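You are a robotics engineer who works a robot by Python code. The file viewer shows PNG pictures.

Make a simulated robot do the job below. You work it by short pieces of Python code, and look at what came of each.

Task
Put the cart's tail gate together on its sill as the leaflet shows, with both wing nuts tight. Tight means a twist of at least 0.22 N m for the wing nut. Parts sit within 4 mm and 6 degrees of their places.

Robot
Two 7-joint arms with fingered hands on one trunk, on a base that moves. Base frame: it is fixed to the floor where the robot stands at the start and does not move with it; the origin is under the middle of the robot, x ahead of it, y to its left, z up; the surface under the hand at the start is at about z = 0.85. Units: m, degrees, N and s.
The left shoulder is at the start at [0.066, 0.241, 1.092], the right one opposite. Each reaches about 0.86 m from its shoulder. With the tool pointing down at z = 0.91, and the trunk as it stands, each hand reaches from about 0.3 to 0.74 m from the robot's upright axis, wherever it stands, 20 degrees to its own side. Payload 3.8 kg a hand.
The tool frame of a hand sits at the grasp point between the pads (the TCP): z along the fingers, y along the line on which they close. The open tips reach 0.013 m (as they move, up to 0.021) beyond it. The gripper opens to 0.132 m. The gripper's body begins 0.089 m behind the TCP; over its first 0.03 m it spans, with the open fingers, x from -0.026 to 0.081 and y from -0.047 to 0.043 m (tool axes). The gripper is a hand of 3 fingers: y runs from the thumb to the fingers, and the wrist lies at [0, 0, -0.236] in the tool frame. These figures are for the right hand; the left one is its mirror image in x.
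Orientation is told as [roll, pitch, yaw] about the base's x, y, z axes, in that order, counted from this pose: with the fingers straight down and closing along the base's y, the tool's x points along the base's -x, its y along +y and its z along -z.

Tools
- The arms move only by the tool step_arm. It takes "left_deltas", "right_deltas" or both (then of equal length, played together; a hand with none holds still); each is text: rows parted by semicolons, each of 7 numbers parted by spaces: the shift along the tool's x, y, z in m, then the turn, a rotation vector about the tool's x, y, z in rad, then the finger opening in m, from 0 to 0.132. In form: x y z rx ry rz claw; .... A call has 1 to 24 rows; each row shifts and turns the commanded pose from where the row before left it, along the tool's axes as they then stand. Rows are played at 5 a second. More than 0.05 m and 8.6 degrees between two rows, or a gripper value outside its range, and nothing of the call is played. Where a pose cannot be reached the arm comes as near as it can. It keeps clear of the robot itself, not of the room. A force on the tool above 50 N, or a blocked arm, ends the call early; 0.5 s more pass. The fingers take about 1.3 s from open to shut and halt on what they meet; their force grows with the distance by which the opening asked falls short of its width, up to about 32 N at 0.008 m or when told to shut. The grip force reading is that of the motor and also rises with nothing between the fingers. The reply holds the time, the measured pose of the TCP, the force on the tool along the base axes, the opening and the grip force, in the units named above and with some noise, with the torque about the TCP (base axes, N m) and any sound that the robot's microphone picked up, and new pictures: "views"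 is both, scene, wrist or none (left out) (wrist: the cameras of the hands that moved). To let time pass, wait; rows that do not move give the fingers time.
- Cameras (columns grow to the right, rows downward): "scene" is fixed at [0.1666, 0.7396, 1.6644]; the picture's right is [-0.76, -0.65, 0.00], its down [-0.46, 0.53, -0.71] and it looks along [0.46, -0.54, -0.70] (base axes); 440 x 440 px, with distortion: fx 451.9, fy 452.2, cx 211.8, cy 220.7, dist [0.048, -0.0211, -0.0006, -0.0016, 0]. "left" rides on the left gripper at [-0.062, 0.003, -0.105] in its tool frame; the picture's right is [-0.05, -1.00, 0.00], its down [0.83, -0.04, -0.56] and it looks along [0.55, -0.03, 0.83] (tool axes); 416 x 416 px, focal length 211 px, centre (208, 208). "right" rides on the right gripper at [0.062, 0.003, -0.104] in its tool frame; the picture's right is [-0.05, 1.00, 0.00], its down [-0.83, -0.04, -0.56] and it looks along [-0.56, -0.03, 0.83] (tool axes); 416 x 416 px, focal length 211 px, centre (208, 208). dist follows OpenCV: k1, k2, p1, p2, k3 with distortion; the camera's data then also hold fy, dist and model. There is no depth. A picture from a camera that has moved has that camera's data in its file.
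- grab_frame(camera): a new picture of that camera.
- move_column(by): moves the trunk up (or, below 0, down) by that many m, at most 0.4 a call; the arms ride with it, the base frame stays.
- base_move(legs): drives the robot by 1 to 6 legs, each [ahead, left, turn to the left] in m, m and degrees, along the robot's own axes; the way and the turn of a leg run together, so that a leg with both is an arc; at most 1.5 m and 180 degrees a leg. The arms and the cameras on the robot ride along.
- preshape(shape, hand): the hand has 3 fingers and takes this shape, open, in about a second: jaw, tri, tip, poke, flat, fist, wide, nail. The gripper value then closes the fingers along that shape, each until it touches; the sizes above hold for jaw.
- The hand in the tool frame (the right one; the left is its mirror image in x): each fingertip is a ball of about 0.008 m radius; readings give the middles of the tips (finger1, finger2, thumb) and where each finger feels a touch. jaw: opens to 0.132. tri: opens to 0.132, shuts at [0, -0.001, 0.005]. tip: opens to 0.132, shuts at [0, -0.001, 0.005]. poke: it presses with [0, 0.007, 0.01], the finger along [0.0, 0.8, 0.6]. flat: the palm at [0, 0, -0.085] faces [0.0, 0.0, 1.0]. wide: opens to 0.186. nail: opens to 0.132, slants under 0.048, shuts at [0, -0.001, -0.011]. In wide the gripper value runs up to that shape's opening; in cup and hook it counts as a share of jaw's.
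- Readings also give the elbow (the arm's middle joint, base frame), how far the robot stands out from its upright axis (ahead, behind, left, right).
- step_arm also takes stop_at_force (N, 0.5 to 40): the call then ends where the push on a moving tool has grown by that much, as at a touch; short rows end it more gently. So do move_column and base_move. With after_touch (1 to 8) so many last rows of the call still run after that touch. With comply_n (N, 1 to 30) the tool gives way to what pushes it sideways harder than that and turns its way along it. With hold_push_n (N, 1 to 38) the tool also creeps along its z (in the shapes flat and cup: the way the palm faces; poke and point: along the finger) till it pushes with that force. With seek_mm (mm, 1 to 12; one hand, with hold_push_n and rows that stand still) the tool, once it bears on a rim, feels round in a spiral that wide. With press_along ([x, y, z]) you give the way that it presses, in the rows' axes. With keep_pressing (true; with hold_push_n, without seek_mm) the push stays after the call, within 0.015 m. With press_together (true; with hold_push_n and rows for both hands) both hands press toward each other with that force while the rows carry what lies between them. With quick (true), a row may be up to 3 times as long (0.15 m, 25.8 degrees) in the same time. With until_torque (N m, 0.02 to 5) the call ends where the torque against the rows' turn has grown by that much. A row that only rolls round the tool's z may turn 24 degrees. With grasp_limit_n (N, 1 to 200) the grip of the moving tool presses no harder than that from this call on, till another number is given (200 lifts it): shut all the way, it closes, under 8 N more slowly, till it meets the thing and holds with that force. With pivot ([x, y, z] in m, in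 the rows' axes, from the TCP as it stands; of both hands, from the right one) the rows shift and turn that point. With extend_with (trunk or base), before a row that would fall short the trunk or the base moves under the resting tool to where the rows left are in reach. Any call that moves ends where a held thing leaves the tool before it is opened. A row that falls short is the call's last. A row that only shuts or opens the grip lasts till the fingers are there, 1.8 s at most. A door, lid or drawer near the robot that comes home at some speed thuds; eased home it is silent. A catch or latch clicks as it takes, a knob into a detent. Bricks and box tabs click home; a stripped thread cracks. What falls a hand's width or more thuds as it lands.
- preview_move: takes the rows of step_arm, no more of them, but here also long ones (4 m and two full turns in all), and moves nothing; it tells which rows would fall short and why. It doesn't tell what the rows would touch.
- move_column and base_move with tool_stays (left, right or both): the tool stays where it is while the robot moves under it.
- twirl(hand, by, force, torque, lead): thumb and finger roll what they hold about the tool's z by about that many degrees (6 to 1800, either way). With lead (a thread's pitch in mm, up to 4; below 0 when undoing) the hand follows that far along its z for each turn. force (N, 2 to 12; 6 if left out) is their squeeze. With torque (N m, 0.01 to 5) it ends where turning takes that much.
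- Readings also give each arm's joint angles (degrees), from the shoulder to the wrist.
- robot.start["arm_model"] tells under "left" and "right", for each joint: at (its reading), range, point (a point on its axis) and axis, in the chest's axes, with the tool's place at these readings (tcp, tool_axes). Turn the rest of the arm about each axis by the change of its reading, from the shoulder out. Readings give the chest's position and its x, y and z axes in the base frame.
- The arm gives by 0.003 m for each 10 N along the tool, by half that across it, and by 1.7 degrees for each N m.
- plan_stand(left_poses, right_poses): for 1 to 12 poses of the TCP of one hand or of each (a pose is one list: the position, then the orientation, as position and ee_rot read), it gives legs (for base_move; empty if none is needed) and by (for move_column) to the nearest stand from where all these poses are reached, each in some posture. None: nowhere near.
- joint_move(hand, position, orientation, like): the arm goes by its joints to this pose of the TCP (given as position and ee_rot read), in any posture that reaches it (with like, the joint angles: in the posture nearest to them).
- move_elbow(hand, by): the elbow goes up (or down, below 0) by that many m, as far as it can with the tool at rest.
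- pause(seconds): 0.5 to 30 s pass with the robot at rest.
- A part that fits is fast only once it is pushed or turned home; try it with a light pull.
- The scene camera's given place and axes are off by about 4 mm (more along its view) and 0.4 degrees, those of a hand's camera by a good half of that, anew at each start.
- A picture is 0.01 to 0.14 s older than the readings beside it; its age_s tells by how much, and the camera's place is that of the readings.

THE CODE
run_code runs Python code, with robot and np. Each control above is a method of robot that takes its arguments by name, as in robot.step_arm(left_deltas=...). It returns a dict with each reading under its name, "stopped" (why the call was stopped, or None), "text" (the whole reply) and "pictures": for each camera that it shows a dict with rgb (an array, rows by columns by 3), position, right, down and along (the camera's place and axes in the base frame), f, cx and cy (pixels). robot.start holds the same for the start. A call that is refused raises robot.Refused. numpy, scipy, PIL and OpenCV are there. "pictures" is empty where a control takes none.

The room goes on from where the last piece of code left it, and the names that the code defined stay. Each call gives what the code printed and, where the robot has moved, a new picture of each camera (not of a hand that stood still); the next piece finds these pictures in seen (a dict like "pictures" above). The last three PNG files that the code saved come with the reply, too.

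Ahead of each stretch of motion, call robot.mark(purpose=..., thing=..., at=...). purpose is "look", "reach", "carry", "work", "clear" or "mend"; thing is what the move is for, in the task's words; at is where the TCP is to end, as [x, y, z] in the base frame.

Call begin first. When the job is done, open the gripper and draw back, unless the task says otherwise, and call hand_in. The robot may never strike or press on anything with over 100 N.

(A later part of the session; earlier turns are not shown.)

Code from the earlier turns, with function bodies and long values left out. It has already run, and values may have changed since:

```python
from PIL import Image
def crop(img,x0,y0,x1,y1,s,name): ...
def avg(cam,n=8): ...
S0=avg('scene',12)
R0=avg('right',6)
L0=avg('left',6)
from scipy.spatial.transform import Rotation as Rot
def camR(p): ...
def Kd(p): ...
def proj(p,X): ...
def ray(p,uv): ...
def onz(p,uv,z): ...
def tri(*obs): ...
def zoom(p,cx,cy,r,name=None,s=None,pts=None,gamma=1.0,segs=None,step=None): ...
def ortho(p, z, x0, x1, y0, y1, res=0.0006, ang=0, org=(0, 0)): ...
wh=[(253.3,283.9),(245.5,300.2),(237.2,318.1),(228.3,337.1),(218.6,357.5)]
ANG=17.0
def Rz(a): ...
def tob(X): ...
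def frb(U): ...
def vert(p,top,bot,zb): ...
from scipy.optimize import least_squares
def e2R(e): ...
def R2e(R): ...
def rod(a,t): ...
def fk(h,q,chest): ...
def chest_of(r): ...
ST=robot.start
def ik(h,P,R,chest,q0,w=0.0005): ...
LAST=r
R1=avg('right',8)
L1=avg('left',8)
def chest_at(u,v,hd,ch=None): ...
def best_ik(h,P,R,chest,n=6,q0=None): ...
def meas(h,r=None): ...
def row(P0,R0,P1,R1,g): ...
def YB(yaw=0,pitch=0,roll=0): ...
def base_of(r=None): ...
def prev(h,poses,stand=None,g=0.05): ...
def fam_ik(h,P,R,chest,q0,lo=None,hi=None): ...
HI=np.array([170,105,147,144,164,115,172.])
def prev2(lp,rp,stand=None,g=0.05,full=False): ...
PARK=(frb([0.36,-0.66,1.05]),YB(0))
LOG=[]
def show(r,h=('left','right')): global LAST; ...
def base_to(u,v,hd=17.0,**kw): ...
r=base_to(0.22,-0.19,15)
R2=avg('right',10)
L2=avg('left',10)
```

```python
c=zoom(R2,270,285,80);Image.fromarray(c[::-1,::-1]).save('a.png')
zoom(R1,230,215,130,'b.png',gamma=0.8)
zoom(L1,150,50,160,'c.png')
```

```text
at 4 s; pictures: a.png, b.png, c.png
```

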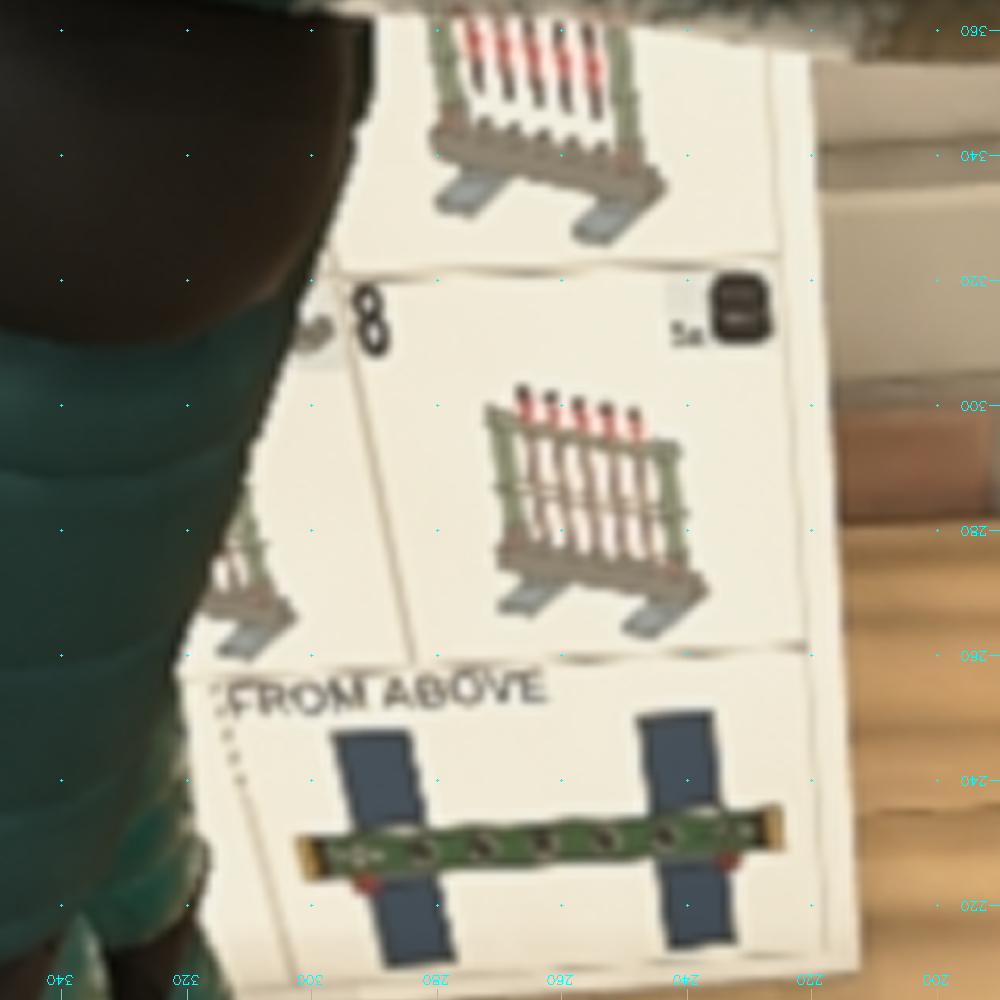

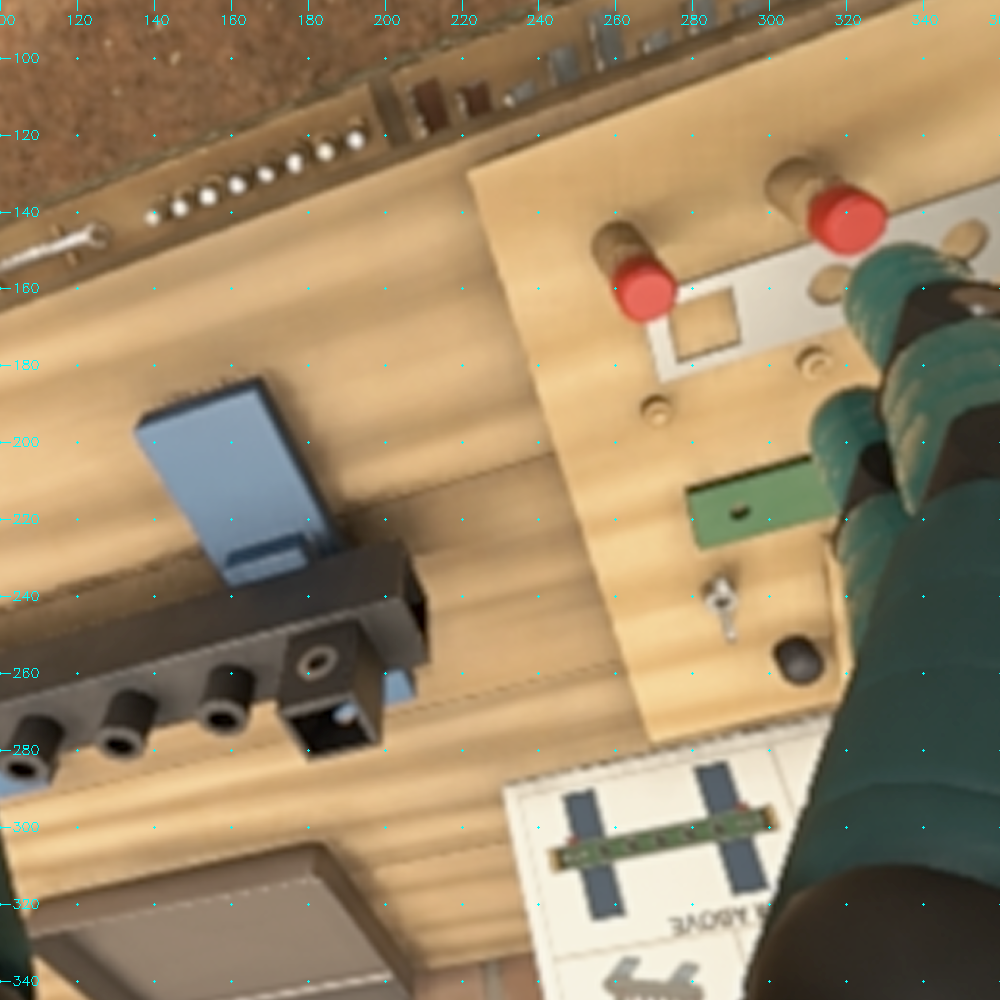

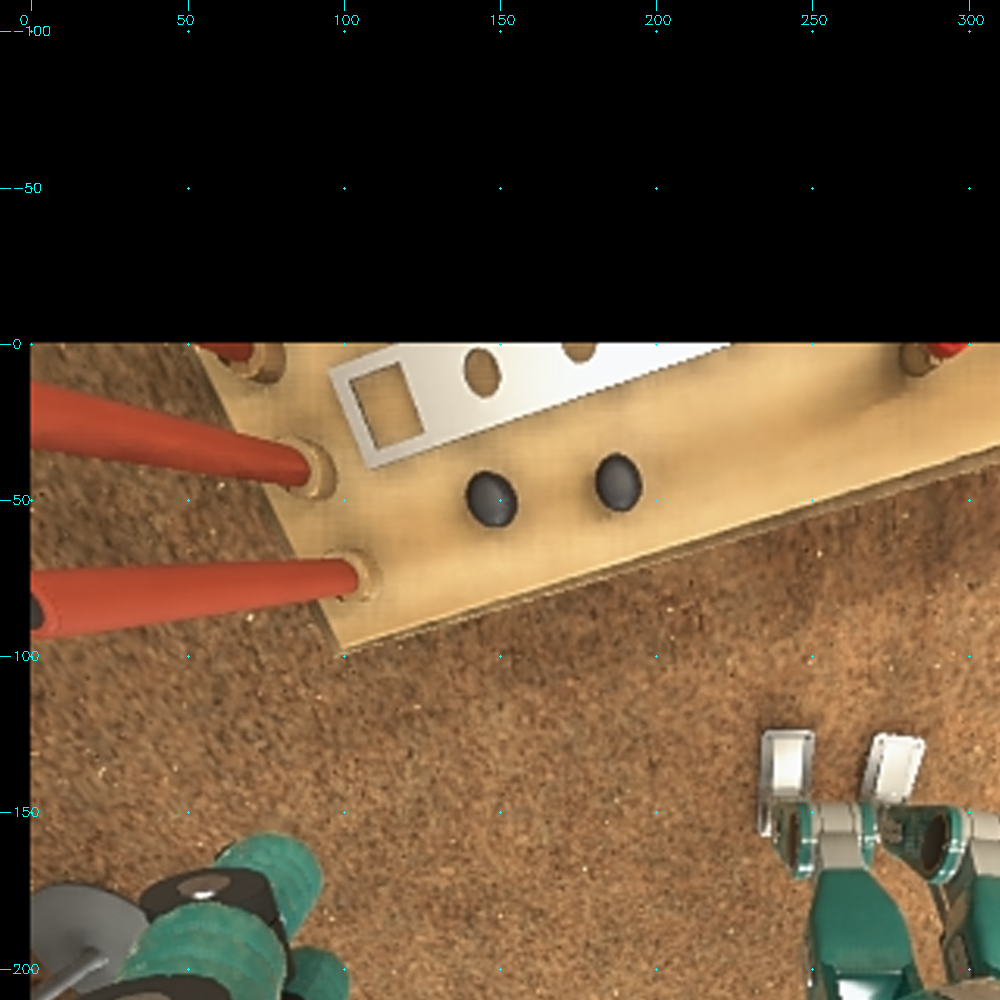

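```python
def avg(cam,n=6):
    fr=[robot.grab_frame(camera=cam)['pictures'][cam] for _ in range(n)]
    p=dict(fr[-1]);p['cam']=cam
    p['rgb']=np.mean([f['rgb'].astype(float) for f in fr],0).round().astype(np.uint8)
    for k in('position','right','down','along'): p[k]=np.mean([f[k] for f in fr],0)
    p['sd']=np.std([f['position'] for f in fr],0),np.std([f['along'] for f in fr],0)
    return p
R2=avg('right',10);L2=avg('left',10);print(R2['sd'],L2['sd'])
FR={'S0':S0,'R0':R0,'L0':L0,'R1':R1,'L1':L1,'R2':R2,'L2':L2}
for k,p in FR.items(): p['cam']={'S':'scene','R':'right','L':'left'}[k[0]]
OBS={
'S0':dict(cup1=(270.4,174.4),cup2=(276.6,163.6),cup3=(282.4,153.4),cup4=(288.1,143.8),cup5=(293.6,134.5),pin1=(284.5,252),pin2=(275.4,273),gh0=(222.2,253.8),gh1=(213.5,269),gh2=(204.3,284.6),gh3=(194.7,301.1),gh4=(184.4,318.9),gh6=(161.2,359),gc1=(219,245.6),gc2=(232.4,250),wc1=(256,258.8),wc0=(271.6,264.2),wc2=(212.4,394.6),wc3=(193.8,386.4),wh1=wh[0],wh2=wh[1],wh3=wh[2],wh4=wh[3],wh5=wh[4],stub=(251.2,255),nut1=(205.6,242.2),boardc=(305,260),boardc2=(177.2,219.4),se1=(264.8,203.3),se2=(251.2,199.6),foot=(298,221.5)),
'R0':dict(cup1=(146.4,317.2),cup2=(114.2,324.2),pin1=(286.6,190),gh0=(308.8,247.5),gc1=(295.5,258),gc2=(292,242.6),wc1=(285.5,210.2),stub=(284.8,220.6),nut1=(300.6,272),boardc=(225.2,146),boardc2=(277.5,308),se1=(203.2,280.2),se2=(212,297.5),foot=(156.4,212.4),sa=(163,320.8),sb=(186.4,316),sc=(197,329.2),sd=(173.6,334.2),ring=(176.2,302.6)),
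'L0':dict(wc2=(85.4,34)),
'R1':dict(cup1=(157.8,271.8),cup2=(131,278.6),cup3=(105.6,284.8),pin1=(267.8,161.8),pin2=(321,143.5),gh0=(292.4,218.4),wc1=(271.8,184.5),gc1=(281.8,227.8),gc2=(278.4,213.4),stub=(270.8,192.6),stub2=(312.2,179.8),wh1=(316.4,159.2),wh2=(350.6,148),boardc=(221.6,130.5),boardc2=(269,278.2),se1=(205,240.4),se2=(211.8,257.5),sa=(171.6,269.2),sb=(194,263.8),sc=(199,277.6),sd=(180,282.6),ring=(182.2,257),foot=(166.8,186.6)),
'L1':dict(wh5=(144.4,9.3),wc3=(95,8.3),wc2=(108.8,40)),
'R2':dict(cup1=(126.8,84.2),cup2=(76.2,88.8),cup3=(26.8,93.6),sa=(155.4,59.4),sb=(194,55.4),sc=(198.6,100),sd=(162.6,103),se1=(215.6,49.8),se2=(217.6,97),wc1=(327.6,12),stub=(323,27.4),stub2=(384.4,20.6),gh0=(332.2,90.8),gh1=(372.2,87.2),gc2=(318,76.8),gc1=(313,106.6),nut1=(312.4,133.2)),
'L2':dict(gh0=(263.6,44.5),gh1=(232.3,43.5),gh2=(201.8,42.6),gh3=(171,41.7),gh4=(140.3,40.9),gh5=(109.5,40.1),gh6=(77.9,39.3),gc1=(278.8,30.8),gc2=(274.2,58.2),gc3=(60.6,24.7),gc4=(68.6,52.1),wh1=(228.1,109.7),wh2=(202,109.4),wh3=(175.8,109.1),wh4=(149.5,108.7),wh5=(123.3,108.4),wc1=(268.6,98.5),wc0=(264.9,121.3),wc3=(82.6,95.9),wc2=(87.8,119),pin1=(270.9,141.3),pin2=(234,141.3),stub=(271.6,90.4),stub2=(235,90),boardc=(282,155.1)),
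}
COR={c:np.zeros(6) for c in('scene','left','right')};FCOR={}
def apply(p,c):
    R=camR(p);q=dict(p);q['position']=np.array(p['position'])+R.T@c[:3]
    R2_=Rot.from_rotvec(c[3:]).as_matrix()@R;q['right'],q['down'],q['along']=R2_;return q
def C(p): return apply(p,COR[p['cam']])
PT={}
def BA(extra=None,verbose=True):
    cnt={}
    for f,o in OBS.items():
        for n in o: cnt.setdefault(n,[]).append(f)
    names=[n for n,l in cnt.items() if len(l)>=2];ix={n:i for i,n in enumerate(names)}
    X0=np.array([tri(*[(C(FR[f]),OBS[f][n]) for f in cnt[n]])[0] for n in names])
    fs=[f for f in OBS if FR[f]['cam']!='scene'];cams=['scene','left','right']
    sg={'scene':np.array([.003,.003,.006,.005,.005,.005]),'left':np.array([.0018,.0018,.003,.004,.004,.004]),'right':np.array([.0018,.0018,.003,.004,.004,.004])}
    sf=np.array([.0003]*3+[.0008]*3)
    def un(x): return {c:x[6*i:6*i+6]*sg[c] for i,c in enumerate(cams)},{f:x[18+6*i:24+6*i]*sf for i,f in enumerate(fs)},X0+x[18+6*len(fs):].reshape(-1,3)*0.001
    def res(x,det=False):
        cc,fc,X=un(x);out=[x[:18+6*len(fs)]];D={}
        for f,o in OBS.items():
            ns=[n for n in o if n in ix]
            if not ns: continue
            p=apply(FR[f],cc[FR[f]['cam']]+fc.get(f,0));e=proj(p,X[[ix[n] for n in ns]])-np.array([o[n] for n in ns]);out.append(e.ravel()/0.35);D[f]=dict(zip(ns,e))
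        if extra: out.append(extra({n:X[i] for n,i in ix.items()}))
        return D if det else np.concatenate(out)
    s=least_squares(res,np.zeros(18+6*len(fs)+X0.size),loss='soft_l1',f_scale=2.0)
    cc,fc,X=un(s.x);COR.update(cc);FCOR.update(fc);PT.update({n:X[i] for n,i in ix.items()})
    cov=np.linalg.inv(s.jac.T@s.jac);sd=np.sqrt(np.diag(cov))
    if verbose:
        for i,c in enumerate(cams): print(c,(cc[c][:3]*1000).round(1),np.degrees(cc[c][3:]).round(2),'sd',(sd[6*i:6*i+3]*sg[c][:3]*1000).round(1),np.degrees(sd[6*i+3:6*i+6]*sg[c][3:]).round(2))
        for f,d in res(s.x,True).items():
            e=np.array(list(d.values()));print(f,'rms %.2f'%np.sqrt((e**2).mean()),[(n,v.round(1)) for n,v in d.items() if np.abs(v).max()>0.9],(fc[f][:3]*1000).round(1) if f in fc else '')
    return {n:sd[18+6*len(fs)+3*i:][:3] for n,i in ix.items()}
sd=BA()
for n in sorted(PT): print(n,tob(PT[n]),sd[n].round(1))
```

```text
(array([0., 0., 0.]), array([0., 0., 0.])) (array([0., 0., 0.]), array([0., 0., 0.]))
scene [ 1.8  1.1 -5.3] [0.08 0.25 0.32] sd [2.5 2.5 2.7] [0.14 0.15 0.15]
left [0.3 0.6 3.5] [ 0.16  0.01 -0.09] sd [1.4 1.5 1.9] [0.19 0.16 0.15]
right [-0.5  0.9  0.1] [ 0.14  0.16 -0.04] sd [1.5 1.6 1.9] [0.12 0.17 0.13]
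S0 rms 0.28 [('boardc2', array([-0.2, -1.3]))] 
R0 rms 0.29 [] [-0.2  0.3 -0.1]
L0 rms 0.28 [] [-0.2 -0.2 -0.2]
R1 rms 0.46 [('sb', array([-2.3,  0.6]))] [ 0.1 -0.3 -0.1]
L1 rms 0.24 [] [-0.1  0.2  0.1]
R2 rms 0.24 [] [0.1 0.  0.3]
L2 rms 0.23 [('wc2', array([ 1. , -0.2]))] [0.3 0.  0.1]
boardc [ 0.452  -0.0499  0.8591] [1.6 1.7 2.3]
boardc2 [ 0.788  -0.0492  0.8606] [2.  1.7 2.5]
cup1 [ 0.6014 -0.2094  0.9455] [1.7 1.8 2.1]
cup2 [ 0.6009 -0.2574  0.9462] [1.7 1.9 2.2]
cup3 [ 0.6007 -0.3056  0.9464] [1.8 2.1 2.3]
foot [ 0.5039 -0.1615  0.8634] [2.  2.  2.7]
gc1 [ 0.6501 -0.0005  0.8676] [1.5 1.5 2.2]
gc2 [ 0.6163 -0.0006  0.8672] [1.5 1.5 2.2]
gh0 [0.6334 0.0202 0.8683] [1.5 1.5 2.2]
gh1 [0.6338 0.0693 0.8674] [1.4 1.4 2.3]
gh2 [0.6342 0.1174 0.8677] [1.4 1.4 2.6]
gh3 [0.6344 0.1655 0.8683] [1.4 1.4 2.6]
gh4 [0.6347 0.2134 0.8679] [1.4 1.3 2.5]
gh6 [0.6352 0.3103 0.867 ] [1.3 1.3 2.5]
nut1 [0.6835 0.0036 0.8694] [1.5 1.6 2.3]
pin1 [ 0.4954 -0.0053  0.9133] [1.5 1.5 2.1]
pin2 [0.4946 0.0591 0.913 ] [1.4 1.4 2.1]
ring [ 0.5863 -0.1603  0.9441] [3.1 1.8 2.8]
sa [ 0.586  -0.1749  0.9636] [1.6 1.7 2.1]
sb [ 0.5861 -0.1438  0.9635] [1.6 1.7 2.1]
sc [ 0.6181 -0.1442  0.963 ] [1.6 1.7 2.1]
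sd [ 0.6177 -0.1757  0.9639] [1.6 1.7 2.1]
se1 [ 0.5824 -0.1244  0.9244] [1.6 1.7 2.1]
se2 [ 0.6215 -0.1259  0.9236] [1.6 1.7 2.1]
stub [ 0.5701 -0.0048  0.8687] [1.5 1.5 2.2]
stub2 [0.5698 0.0601 0.8681] [1.4 1.5 2.3]
wc0 [ 0.5187 -0.002   0.8635] [1.5 1.8 2.8]
wc1 [ 0.5572 -0.0011  0.8654] [1.5 1.5 2.2]
wc2 [0.5176 0.3309 0.8617] [1.3 1.2 2.5]
wc3 [0.5561 0.3312 0.8616] [1.3 1.3 2.5]
wh1 [0.5379 0.0695 0.8656] [1.4 1.5 2.3]
wh2 [0.5376 0.1172 0.8655] [1.4 1.4 2.3]
wh3 [0.5372 0.1652 0.8646] [1.4 1.4 2.5]
wh4 [0.5371 0.2133 0.8644] [1.4 1.3 2.5]
wh5 [0.537  0.2611 0.864 ] [1.3 1.3 2.5]
at 4 s; pictures: none, as the robot has not moved
```

```python
ch=chest_of(LAST)
Ph=frb([0.712,0.358,1.16])
qh,e,m,pts=fam_ik('left',Ph,YB(0),ch,np.array([110,70,-80,80,-60,90,-60.]),hi=HI);print(qh.round(0),e,m)
q0=np.array(LAST['left_joint angles'])
for t in np.linspace(0,1,7):
    P,R,pts=fk('left',q0+(qh-q0)*t,ch);print(tob(P),R2e(Rz(-ANG)@R).round(0),tob(pts[3]))
for U,e in [([0.46,-0.58,1.10],(50,0)),([0.48,-0.6,1.08],(55,-10)),([0.45,-0.6,1.05],(50,0)),([0.5,-0.64,1.05],(60,0))]:
    print(U,e,prev2(None,[(frb([0.6,-0.36,1.08]),YB(15)),(frb(U),YB(*e))]))
```

```text
[ 125.   80. -123.   50.  -59.   96. -101.] 2.1348792925144047e-06 18.669056901122858
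[0.5445 0.1087 1.1851] [-0.  0. -2.] [0.2884 0.2634 1.4193]
[0.5743 0.202  1.2057] [-10.  -6.   8.] [0.2583 0.3078 1.3778]
[0.5966 0.2729 1.1816] [-20.  -7.  13.] [0.2634 0.3395 1.3282]
[0.6265 0.3067 1.1342] [-24.  -4.  13.] [0.2994 0.3523 1.29  ]
[0.6615 0.315  1.0964] [-23.  -1.   8.] [0.352  0.3439 1.2785]
[0.6932 0.3256 1.0972] [-14.   0.   3.] [0.4012 0.3164 1.2994]
[0.712 0.358 1.16 ] [ 0. -0.  0.] [0.4284 0.2758 1.3485]
[0.46, -0.58, 1.1] (50, 0) every row is in reach
[0.48, -0.6, 1.08] (55, -10) every row is in reach
[0.45, -0.6, 1.05] (50, 0) every row is in reach
[0.5, -0.64, 1.05] (60, 0) every row is in reach
at 4 s; pictures: scene
```

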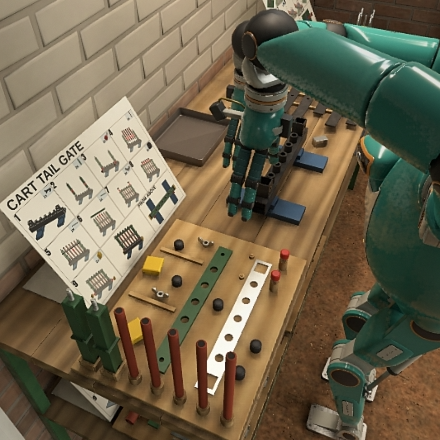

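```python
g=robot.grab_frame(camera='left');print(g.keys(),g['text'])
from scipy.interpolate import PchipInterpolator
from scipy.spatial.transform import Slerp
GRIP={'left':0.132,'right':0.132}
def path(P0,R0,g0,wps,step=0.04,rstep=7.5,n=None,ease=True,blend=0.0):
    # wps: list of (P,R,g) -> list of poses on a smooth path
    Ps=[P0]+[w[0] for w in wps];Rs=[R0]+[w[1] for w in wps];gs=[g0]
    for w in wps: gs.append(gs[-1] if w[2] is None else w[2])
    seg=[max(np.linalg.norm(Ps[i+1]-Ps[i])/step,np.degrees(Rot.from_matrix(Rs[i].T@Rs[i+1]).magnitude())/rstep,1e-3) for i in range(len(wps))]
    s=np.r_[0,np.cumsum(seg)];U=tob(np.array(Ps))
    f=PchipInterpolator(s,U) if len(wps)>1 else (lambda x:U[0]+np.outer(x/s[-1],U[1]-U[0]))
    sl=Slerp(s,Rot.from_matrix(np.array(Rs)))
    xs=np.linspace(0,s[-1],400);Pd=f(xs);Rd=sl(np.clip(xs,0,s[-1]))
    dl=np.maximum(np.linalg.norm(np.diff(Pd,axis=0),axis=1)/step,np.degrees((Rd[:-1].inv()*Rd[1:]).magnitude())/rstep)+1e-9
    L=np.r_[0,np.cumsum(dl)]
    if n is None: n=max(1,int(np.ceil(L[-1]+(1.0 if ease and L[-1]>1.5 else 0)-1e-3)))
    w=np.ones(n)
    if ease and n>=3: w[0]=w[-1]=0.5
    x=np.clip(np.interp(np.cumsum(w)/w.sum()*L[-1],L,xs),0,s[-1])
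    return [(frb(p),r,float(gg)) for p,r,gg in zip(f(x),sl(x).as_matrix(),np.interp(x,s,gs))]
def rows_of(P,R,poses):
    out=[]
    for P1,R1,g in poses: out.append(row(P,R,P1,R1,g));P,R=P1,R1
    return out
def wp(U,R=None,g=None): return (frb(U),R,g)
def go(left=None,right=None,step=0.04,rstep=7.5,hold=0,dry=False,check=True,n=None,ease=True,**kw):
    W={h:w for h,w in (('left',left),('right',right)) if w};pl={};st={}
    for h,w in W.items():
        P,R=meas(h);st[h]=(P,R);ww=[];Rl=R
        for a in w: Rl=Rl if a[1] is None else a[1];ww.append((a[0],Rl,a[2]))
        W[h]=ww;pl[h]=path(P,R,GRIP[h],ww,step,rstep,n,ease)
    N=max(len(p) for p in pl.values())
    for h in W:
        if len(pl[h])<N: pl[h]=path(*st[h],GRIP[h],W[h],step,rstep,N,ease)
        pl[h]+= [pl[h][-1]]*hold
    rows={h:rows_of(*st[h],pl[h]) for h in W};N+=hold
    if check and N<=24:
        t=robot.preview_move(**{h+'_deltas':'; '.join(rows[h]) for h in W})['text']
        t=' | '.join(l for l in t.split('\n') if 'fingertips' not in l)
        if dry or 'fall short' in t:
            print(N,'rows; preview:',t)
            if not dry: raise RuntimeError('not moved')
    if dry: return pl
    for i in range(0,N,24):
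        r=robot.step_arm(**{h+'_deltas':'; '.join(rows[h][i:i+24]) for h in W},**kw)
        if r['stopped']: break
    for h in W: GRIP[h]=pl[h][-1][2]
    show(r,tuple(W))
    for h in W: print('   err mm',h,(tob(meas(h)[0]-pl[h][-1][0])*1000).round(1))
    return r
robot.mark(purpose="clear",thing="sill (right hand out of the posts' way)",at=list(frb([0.48,-0.6,1.08])))
r=go(right=[wp([0.58,-0.38,1.08],YB(22,-3)),wp([0.48,-0.6,1.08],YB(55,-10))])
ch=chest_of(LAST)
Ph=frb([0.68,0.17,1.18])
qh,e,m,pts=fam_ik('left',Ph,YB(0),ch,np.array([110,70,-80,80,-60,90,-60.]),hi=HI);print(qh.round(0),e,m)
q0=np.array(LAST['left_joint angles'])
for t in np.linspace(0,1,7):
    P,R,pts=fk('left',q0+(qh-q0)*t,ch);print(tob(P),R2e(Rz(-ANG)@R).round(0),tob(pts[3]))
```

```text
dict_keys(['stopped', 'text', 'taken', 'pictures']) taken
t=7.2 stopped=None base(b)=[ 0.2194 -0.1912] hd=15.2
  right U [ 0.4797 -0.6006  1.0812] rpy [  0.1 -10.2  54.7] F [0.2 1.  0.1] T [0.02 0.   0.  ] w 0.1319 gf 0.1 q [  68  128  -55  128  124  -74 -127]
   > right joints allow a turn about the tool's z of: [320.0, -50.0]
   err mm right [-0.3 -0.6  1.2]
[ 140.   81. -122.   86.  -57.   93.  -66.] 1.6090790869409642e-06 22.35295572021188
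[0.543  0.109  1.1852] [-0. -0. -2.] [0.2874 0.2648 1.4181]
[0.5565 0.1757 1.1978] [-9. -5.  8.] [0.2535 0.3086 1.3773]
[0.5749 0.208  1.1793] [-19.  -4.  12.] [0.2589 0.3398 1.3288]
[0.6045 0.2026 1.1512] [-24.  -1.  10.] [0.2971 0.3511 1.2958]
[0.6364 0.1763 1.1337] [-22.   1.   5.] [0.3489 0.3403 1.2943]
[0.6627 0.1576 1.1393] [-14.   2.   0.] [0.39   0.3106 1.3278]
[0.68 0.17 1.18] [ 0. -0.  0.] [0.3995 0.2695 1.3866]
at 7 s; pictures: scene, right
```

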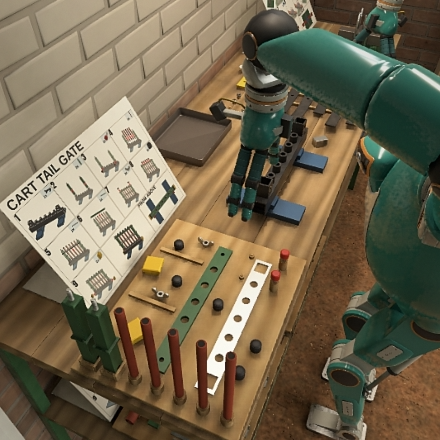

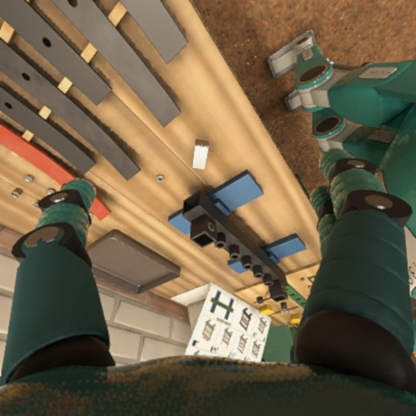

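```python
R3=avg('right',8)
robot.mark(purpose="reach",thing="post",at=list(frb([0.712,0.358,1.02])))
r=robot.joint_move(hand='left',position=[float(x) for x in Ph],orientation=[0,0,ANG],like=[float(x) for x in qh]);show(r,'left')
L3=avg('left',8)
zoom(L3,160,100,160,'a.png',s=4)
zoom(R3,230,250,80,'b.png',gamma=0.7)
```

```text
t=12.3 stopped=None base(b)=[ 0.2194 -0.1912] hd=15.2
  left U [0.68   0.1703 1.1796] rpy [ 0.   0.1 -0.2] F [ 0.3 -0.5  0.4] T [-0.03  0.01 -0.01] w 0.1319 gf 0.0 q [ 136   82 -115   86  -59   95  -65]
at 12 s; pictures: scene, left, a.png, b.png
```

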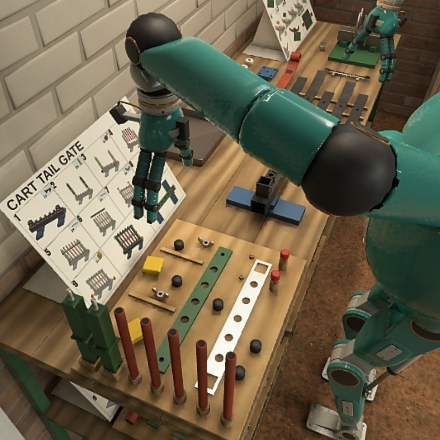

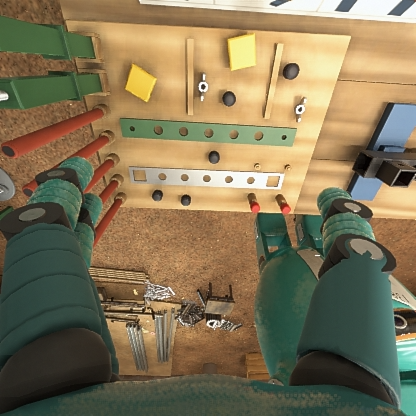

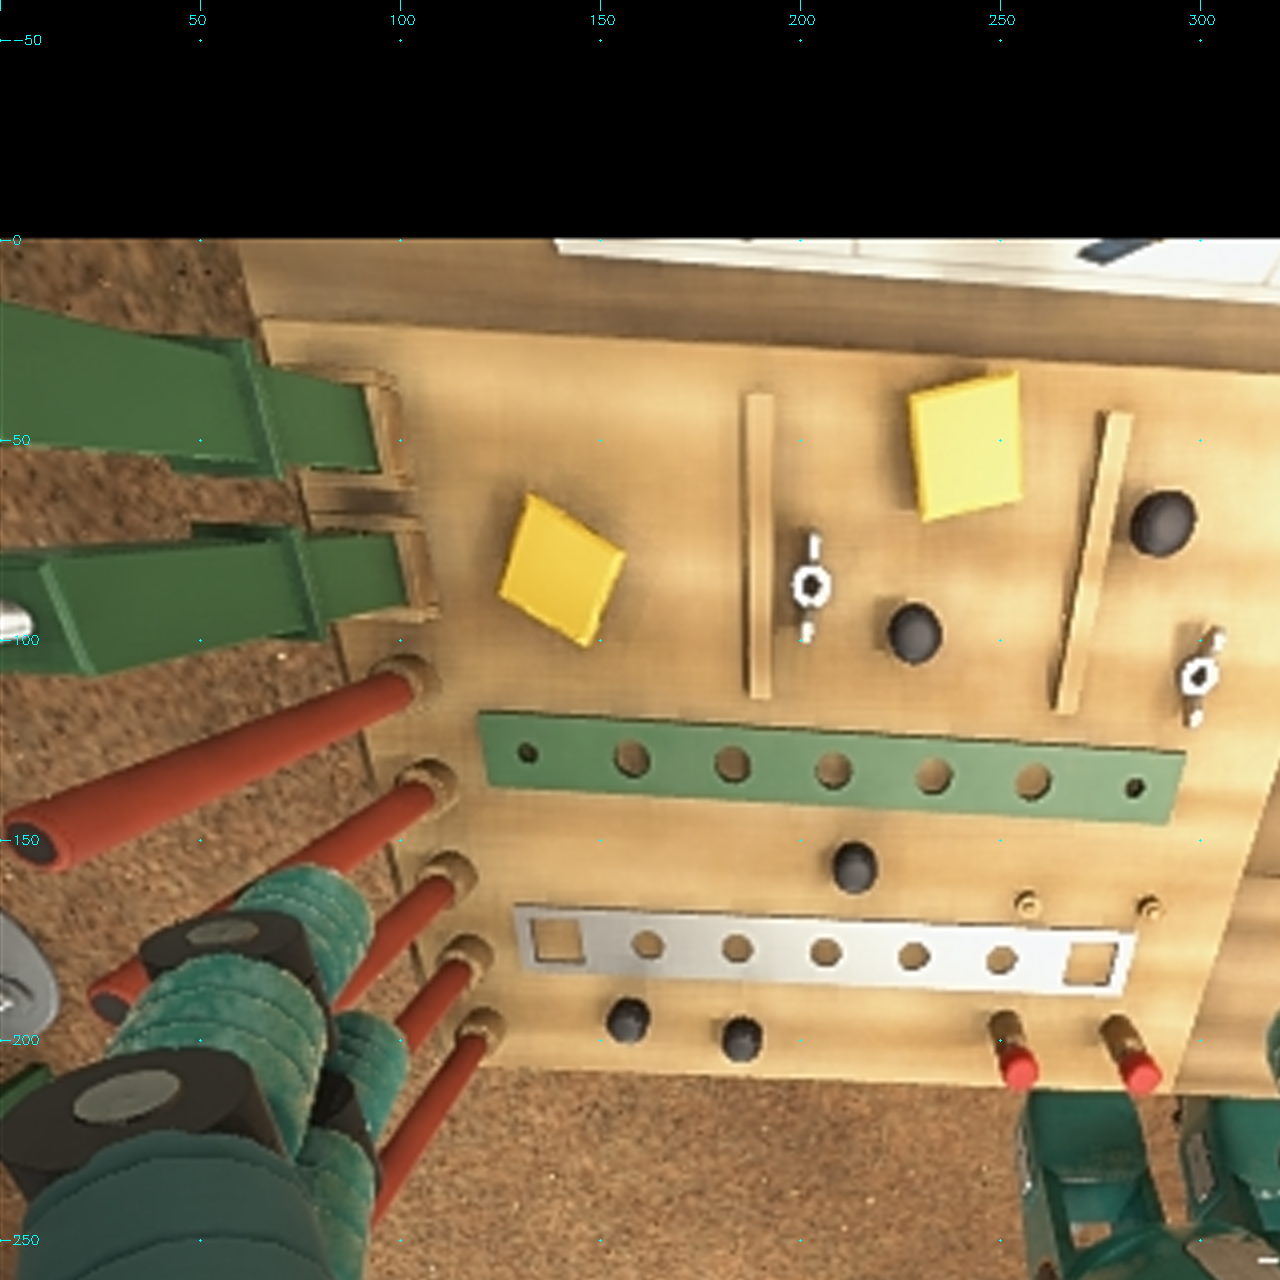

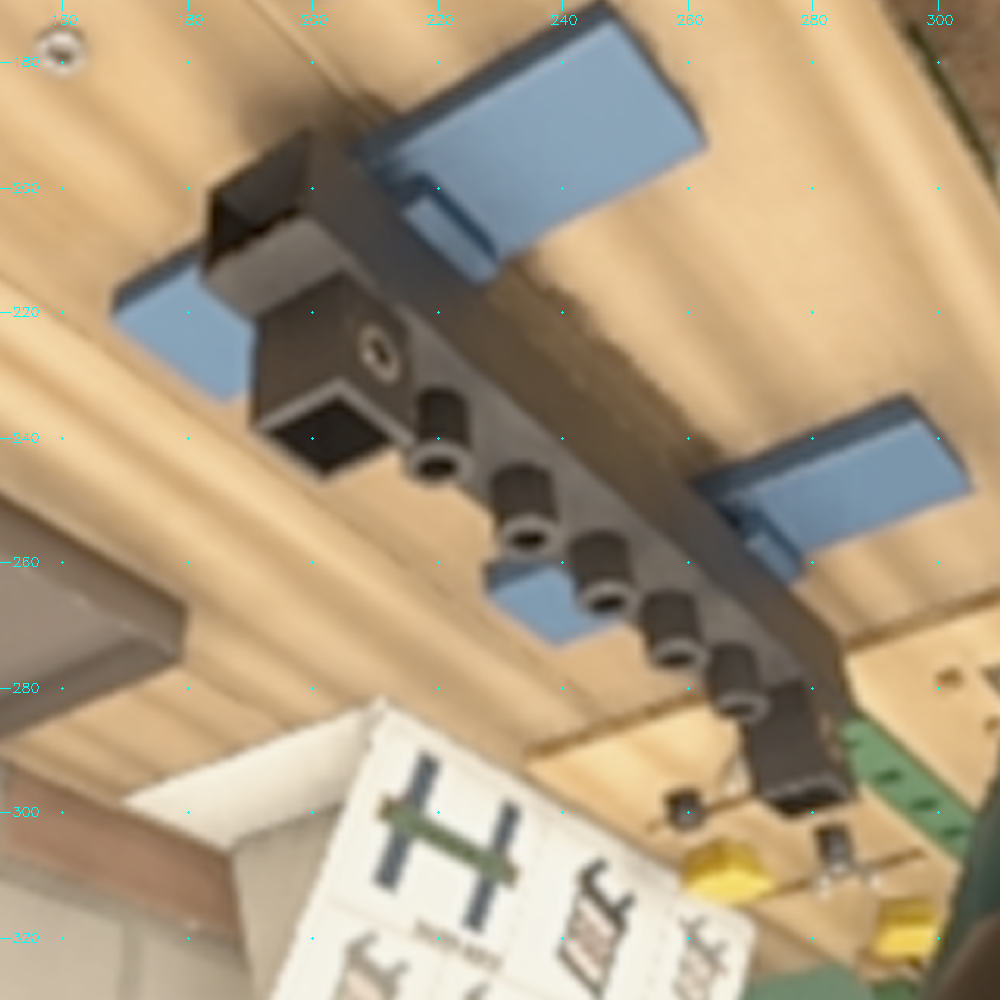

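```python
FR['L3']=L3;FR['R3']=R3
OBS['L3']=dict(gh0=(283.7,137),gh1=(258.3,135.3),gh2=(233.4,134),gh3=(208.3,132.6),gh4=(183.2,131.1),gh5=(158,129.8),gh6=(131.9,128.3),gc1=(296.6,128),gc2=(291.8,146),gc3=(119.3,117.5),gc4=(122.5,136.1),wh1=(250.3,179.9),wh2=(228.4,179),wh3=(206.4,178),wh4=(184.3,177),wh5=(162.1,176.1),wc1=(284.3,172.6),wc0=(280,189),wc3=(128.2,166.1),wc2=(131.3,182.5),nut1=(299.8,109.3),nut2=(202.9,86.3),boardc=(293,213),pin1=(285.6,209),pin2=(255,208))
OBS['S0'].update(nut2=(160,293.4))
OBS['R3']=dict(cup5=(220.2,244.2),cup4=(234.6,255.8),cup3=(247.4,265.7),cup2=(258.6,274.8),cup1=(268.8,282.8),ring2=(210.6,226.2))
OBS['R1'].pop('sb')
sd=BA()
for n in ['cup1','cup2','cup3','cup4','cup5','nut1','nut2','gh0','gh6','wh1','wh5','pin1','pin2','sa','sb','sc','sd']: print(n,tob(PT[n]),sd[n].round(1))
zoom(S0,95,335,55,'a.png',gamma=0.7)
zoom(L3,55,80,60,'b.png',gamma=0.8)
```

```text
scene [ 0.9  1.1 -5.4] [0.06 0.38 0.44] sd [2.4 2.4 2.2] [0.14 0.13 0.13]
left [-0.3 -0.7  1.5] [ 0.18 -0.03  0.04] sd [1.2 1.3 1.7] [0.15 0.14 0.12]
right [-0.2  2.9  1.9] [ 0.23 -0.06  0.09] sd [1.  1.5 1.7] [0.12 0.13 0.12]
S0 rms 0.29 [('boardc2', array([-0.2, -1.3]))] 
R0 rms 0.27 [] [-0.2  0.2 -0.1]
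L0 rms 0.28 [] [-0.2 -0.1 -0.2]
R1 rms 0.30 [('se1', array([-1. , -0.1]))] [ 0.1 -0.4 -0.1]
L1 rms 0.23 [] [-0.1  0.2  0.1]
R2 rms 0.25 [] [0.  0.2 0.3]
L2 rms 0.21 [('wc2', array([ 1. , -0.2]))] [ 0.3 -0.3  0.1]
L3 rms 0.14 [] [-0.1  0.3  0. ]
R3 rms 0.07 [] [ 0.1 -0.  -0. ]
cup1 [ 0.6051 -0.2089  0.9453] [1.1 1.1 2.1]
cup2 [ 0.6049 -0.2571  0.9457] [1.1 1.1 2.1]
cup3 [ 0.6047 -0.3053  0.9457] [1.1 1.2 2.1]
cup4 [ 0.6047 -0.3534  0.9464] [1.1 1.5 2.2]
cup5 [ 0.6042 -0.4014  0.9468] [1.1 1.4 2.2]
nut1 [0.6864 0.0045 0.8695] [1.1 1.  2.1]
nut2 [0.7132 0.1797 0.8691] [1.2 1.1 2.4]
gh0 [0.6363 0.0209 0.8683] [1.1 1.  2. ]
gh6 [0.6373 0.3115 0.8674] [1.1 1.  2.2]
wh1 [0.5405 0.0699 0.8656] [1.  1.1 2.1]
wh5 [0.5391 0.262  0.8642] [1.  1.  2.2]
pin1 [ 0.4984 -0.0051  0.9127] [1.  1.1 1.9]
pin2 [0.4974 0.0596 0.9121] [1.  1.1 2. ]
sa [ 0.5895 -0.1745  0.9633] [1.1 1.1 2. ]
sb [ 0.5894 -0.1437  0.9636] [1.1 1.  2. ]
sc [ 0.6214 -0.1437  0.9628] [1.1 1.  2. ]
sd [ 0.6212 -0.1753  0.9637] [1.1 1.  2.1]
at 12 s; pictures: a.png, b.png
```

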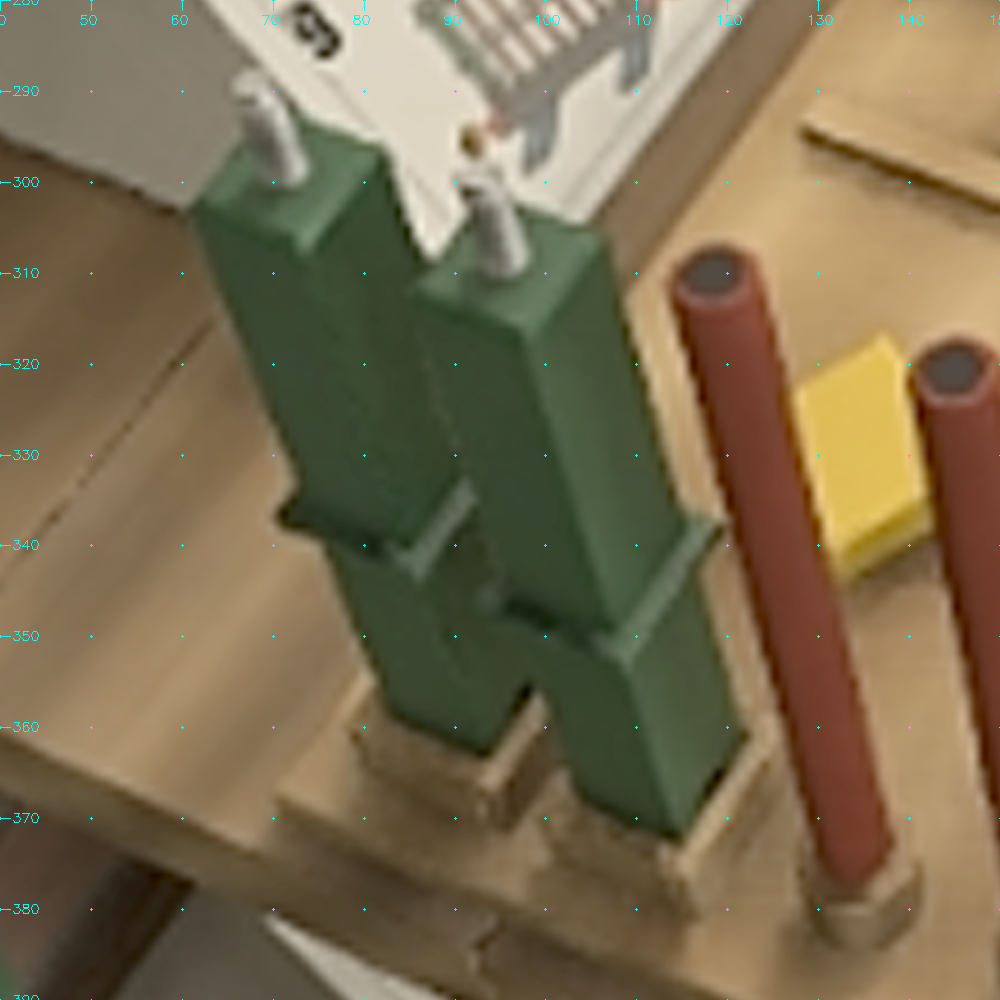

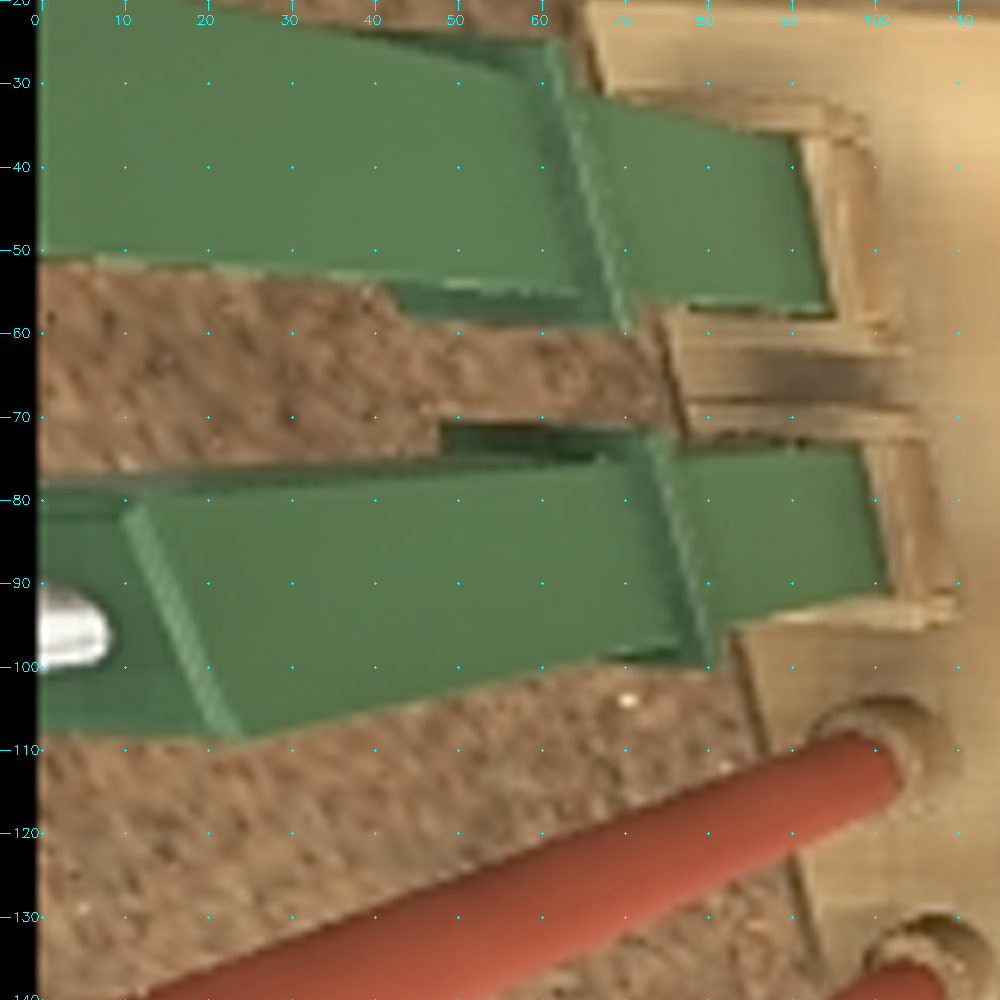

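```python
def T2(*o):
    X,e=tri(*[(C(p),q) for p,q in o]);return tob(X),e
def Z(p,q,z): return tob(onz(C(p),q,z))
print('top u-v-',T2((S0,(106.8,306.3)),(L3,(23.6,108.8))))
print('stud base',T2((S0,(95.6,308.6)),(L3,(4,95.6))))
print('collar u-v-',T2((S0,(119.6,337.6)),(L3,(81,100.4))))
print('holder u-v-',T2((S0,(125,360.5)),(L3,(105.5,95))))
print('bar5',T2((S0,(118.6,310)),(L3,(9.2,150.6))))
zt=T2((S0,(95.6,308.6)),(L3,(4,95.6)))[0][2]
print(Z(S0,(95.6,308.6),zt),Z(S0,(71.4,298.6),zt))
pn=Z(S0,(95.6,308.6),zt)
r=go(left=[wp([0.70,0.29,1.15],YB(0)),wp([pn[0],pn[1],1.11],YB(-0.3),0.06)],dry=True)
```

```text
top u-v- (array([0.6986, 0.3506, 1.0573]), [array([-0.3, -0. ]), array([0.4, 0.4])])
stud base (array([0.7103, 0.3625, 1.0598]), [array([0.2, 0. ]), array([-0.3, -0.3])])
collar u-v- (array([0.6942, 0.3455, 0.9577]), [array([-0.2,  0. ]), array([0.2, 0.2])])
holder u-v- (array([0.6939, 0.3455, 0.8766]), [array([ 0.6, -0. ]), array([-0.5, -0.6])])
bar5 (array([0.6649, 0.3614, 1.082 ]), [array([-0.,  0.]), array([0.1, 0.1])])
[0.7105 0.3626 1.0598] [0.7571 0.3625 1.0598]
7 rows; preview: every row is in reach
at 12 s; pictures: scene
```

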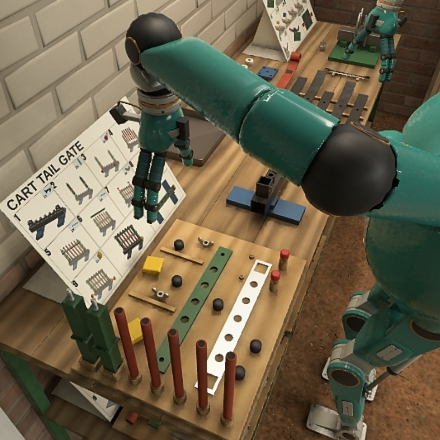

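```python
r=go(left=[wp([0.70,0.29,1.15],YB(0)),wp([pn[0],pn[1],1.105],YB(-0.3),0.06)])
print(r['left_fingertips'])
L4=avg('left',6)
def sq(c,w,z,yaw=0):
    return frb(np.array([c[0],c[1],z])+np.array([[-1,-1,0],[1,-1,0],[1,1,0],[-1,1,0],[-1,-1,0]])*w/2@Rz(yaw).T)
zoom(C(L4),208,120,120,'a.png',segs=[sq(pn,0.024,1.059),sq([0.7571,0.3625],0.024,1.059),sq(pn,0.033,0.9577)],gamma=0.8)
```

```text
t=14.1 stopped=None base(b)=[ 0.2194 -0.1912] hd=15.2
  left U [0.7098 0.3618 1.1046] rpy [ 0.1  0.2 -0.2] F [-0.2 -0.4 -0.1] T [ 0.    0.04 -0.04] w 0.0801 gf 0.1 q [ 118   84 -118   57  -62   90  -98]
   > left joints allow a turn about the tool's z of: [70.0, -270.0]
   err mm left [-0.7 -0.8 -0.4]
[[-0.0122, 0.0422, 0.0062], [0.012, 0.0415, 0.0065], [0.0004, -0.0517, 0.0053]]
at 14 s; pictures: scene, left, a.png
```

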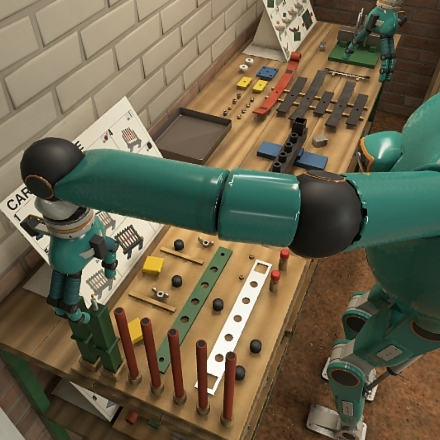

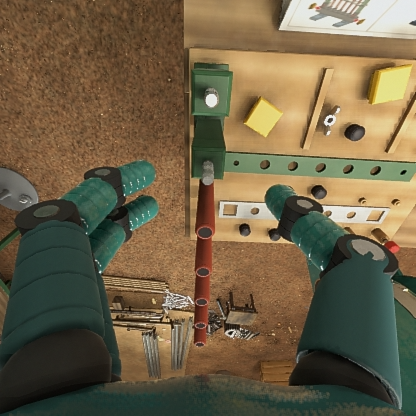

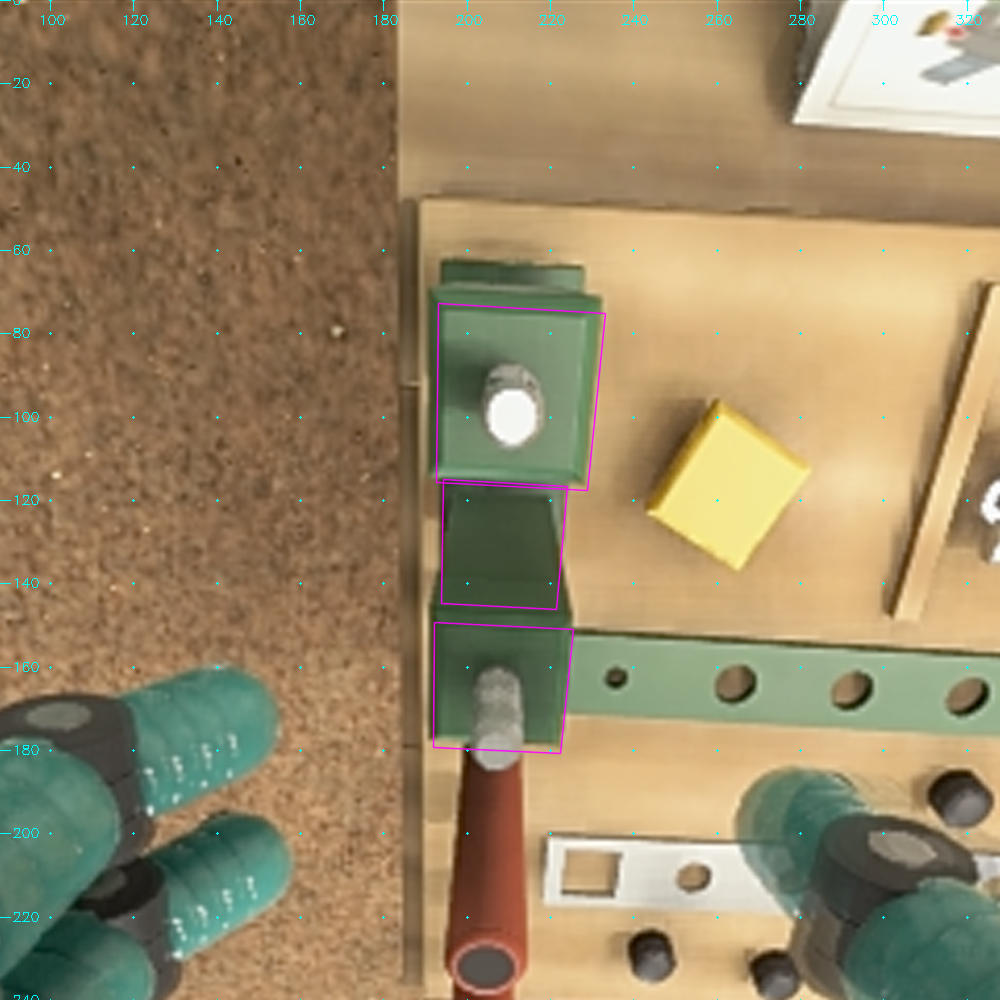

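```python
pn=np.array([0.7120,0.3630]);pf=np.array([0.7588,0.3630])
r=go(left=[wp([pn[0],pn[1],1.07],YB(-0.3),0.056),wp([pn[0],pn[1],1.025],None,0.05)],step=0.03,hold=1)
print(r['left_fingertips'])
def grip(h,g,n=1,**kw):
    r=robot.step_arm(**{h+'_deltas':'; '.join(['0 0 0 0 0 0 %.4f'%g]*n)},**kw);GRIP[h]=g;show(r,h);print('   tips',r[h+'_fingertips']);return r
r=grip('left',0.0)
L5=avg('left',4)
zoom(C(L5),208,200,120,'a.png',gamma=0.8)
```

```text
t=15.8 stopped=None base(b)=[ 0.2194 -0.1912] hd=15.2
  left U [0.7137 0.3644 1.0272] rpy [-0.4 -0.2 -0.2] F [ 0.2 -0.1 -0.2] T [-0.02  0.01 -0.01] w 0.0503 gf 0.1 q [ 112   85 -121   62  -59   79  -98]
   > left joints allow a turn about the tool's z of: [70.0, -270.0]
   err mm left [1.7 1.4 2.2]
[[-0.0121, 0.0331, 0.005], [0.012, 0.033, 0.0052], [0.0004, -0.0335, 0.0036]]
t=17.5 stopped=None base(b)=[ 0.2194 -0.1912] hd=15.2
  left U [0.7139 0.3643 1.0259] rpy [-0.3 -0.2 -0.1] F [ 0.3 -0.6  0.7] T [ 0.03 -0.02 -0.02] w 0.0219 gf 31.6 q [ 112   85 -121   62  -59   79  -98]
   > left_mean force: [0.18, 0.14, -0.16]
   > left_touch: [[-0.0114, 0.012, 0.0053], [0.0117, 0.0122, 0.0052], [0.0004, -0.0129, 0.0029]]
   > right_mean force: [-0.03, -0.1, 0.15]
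   > left joints allow a turn about the tool's z of: [70.0, -270.0]
   tips [[-0.0115, 0.0168, 0.005], [0.0115, 0.0168, 0.0054], [-0.0001, -0.0195, 0.0035]]
at 17 s; pictures: scene, left, a.png
```

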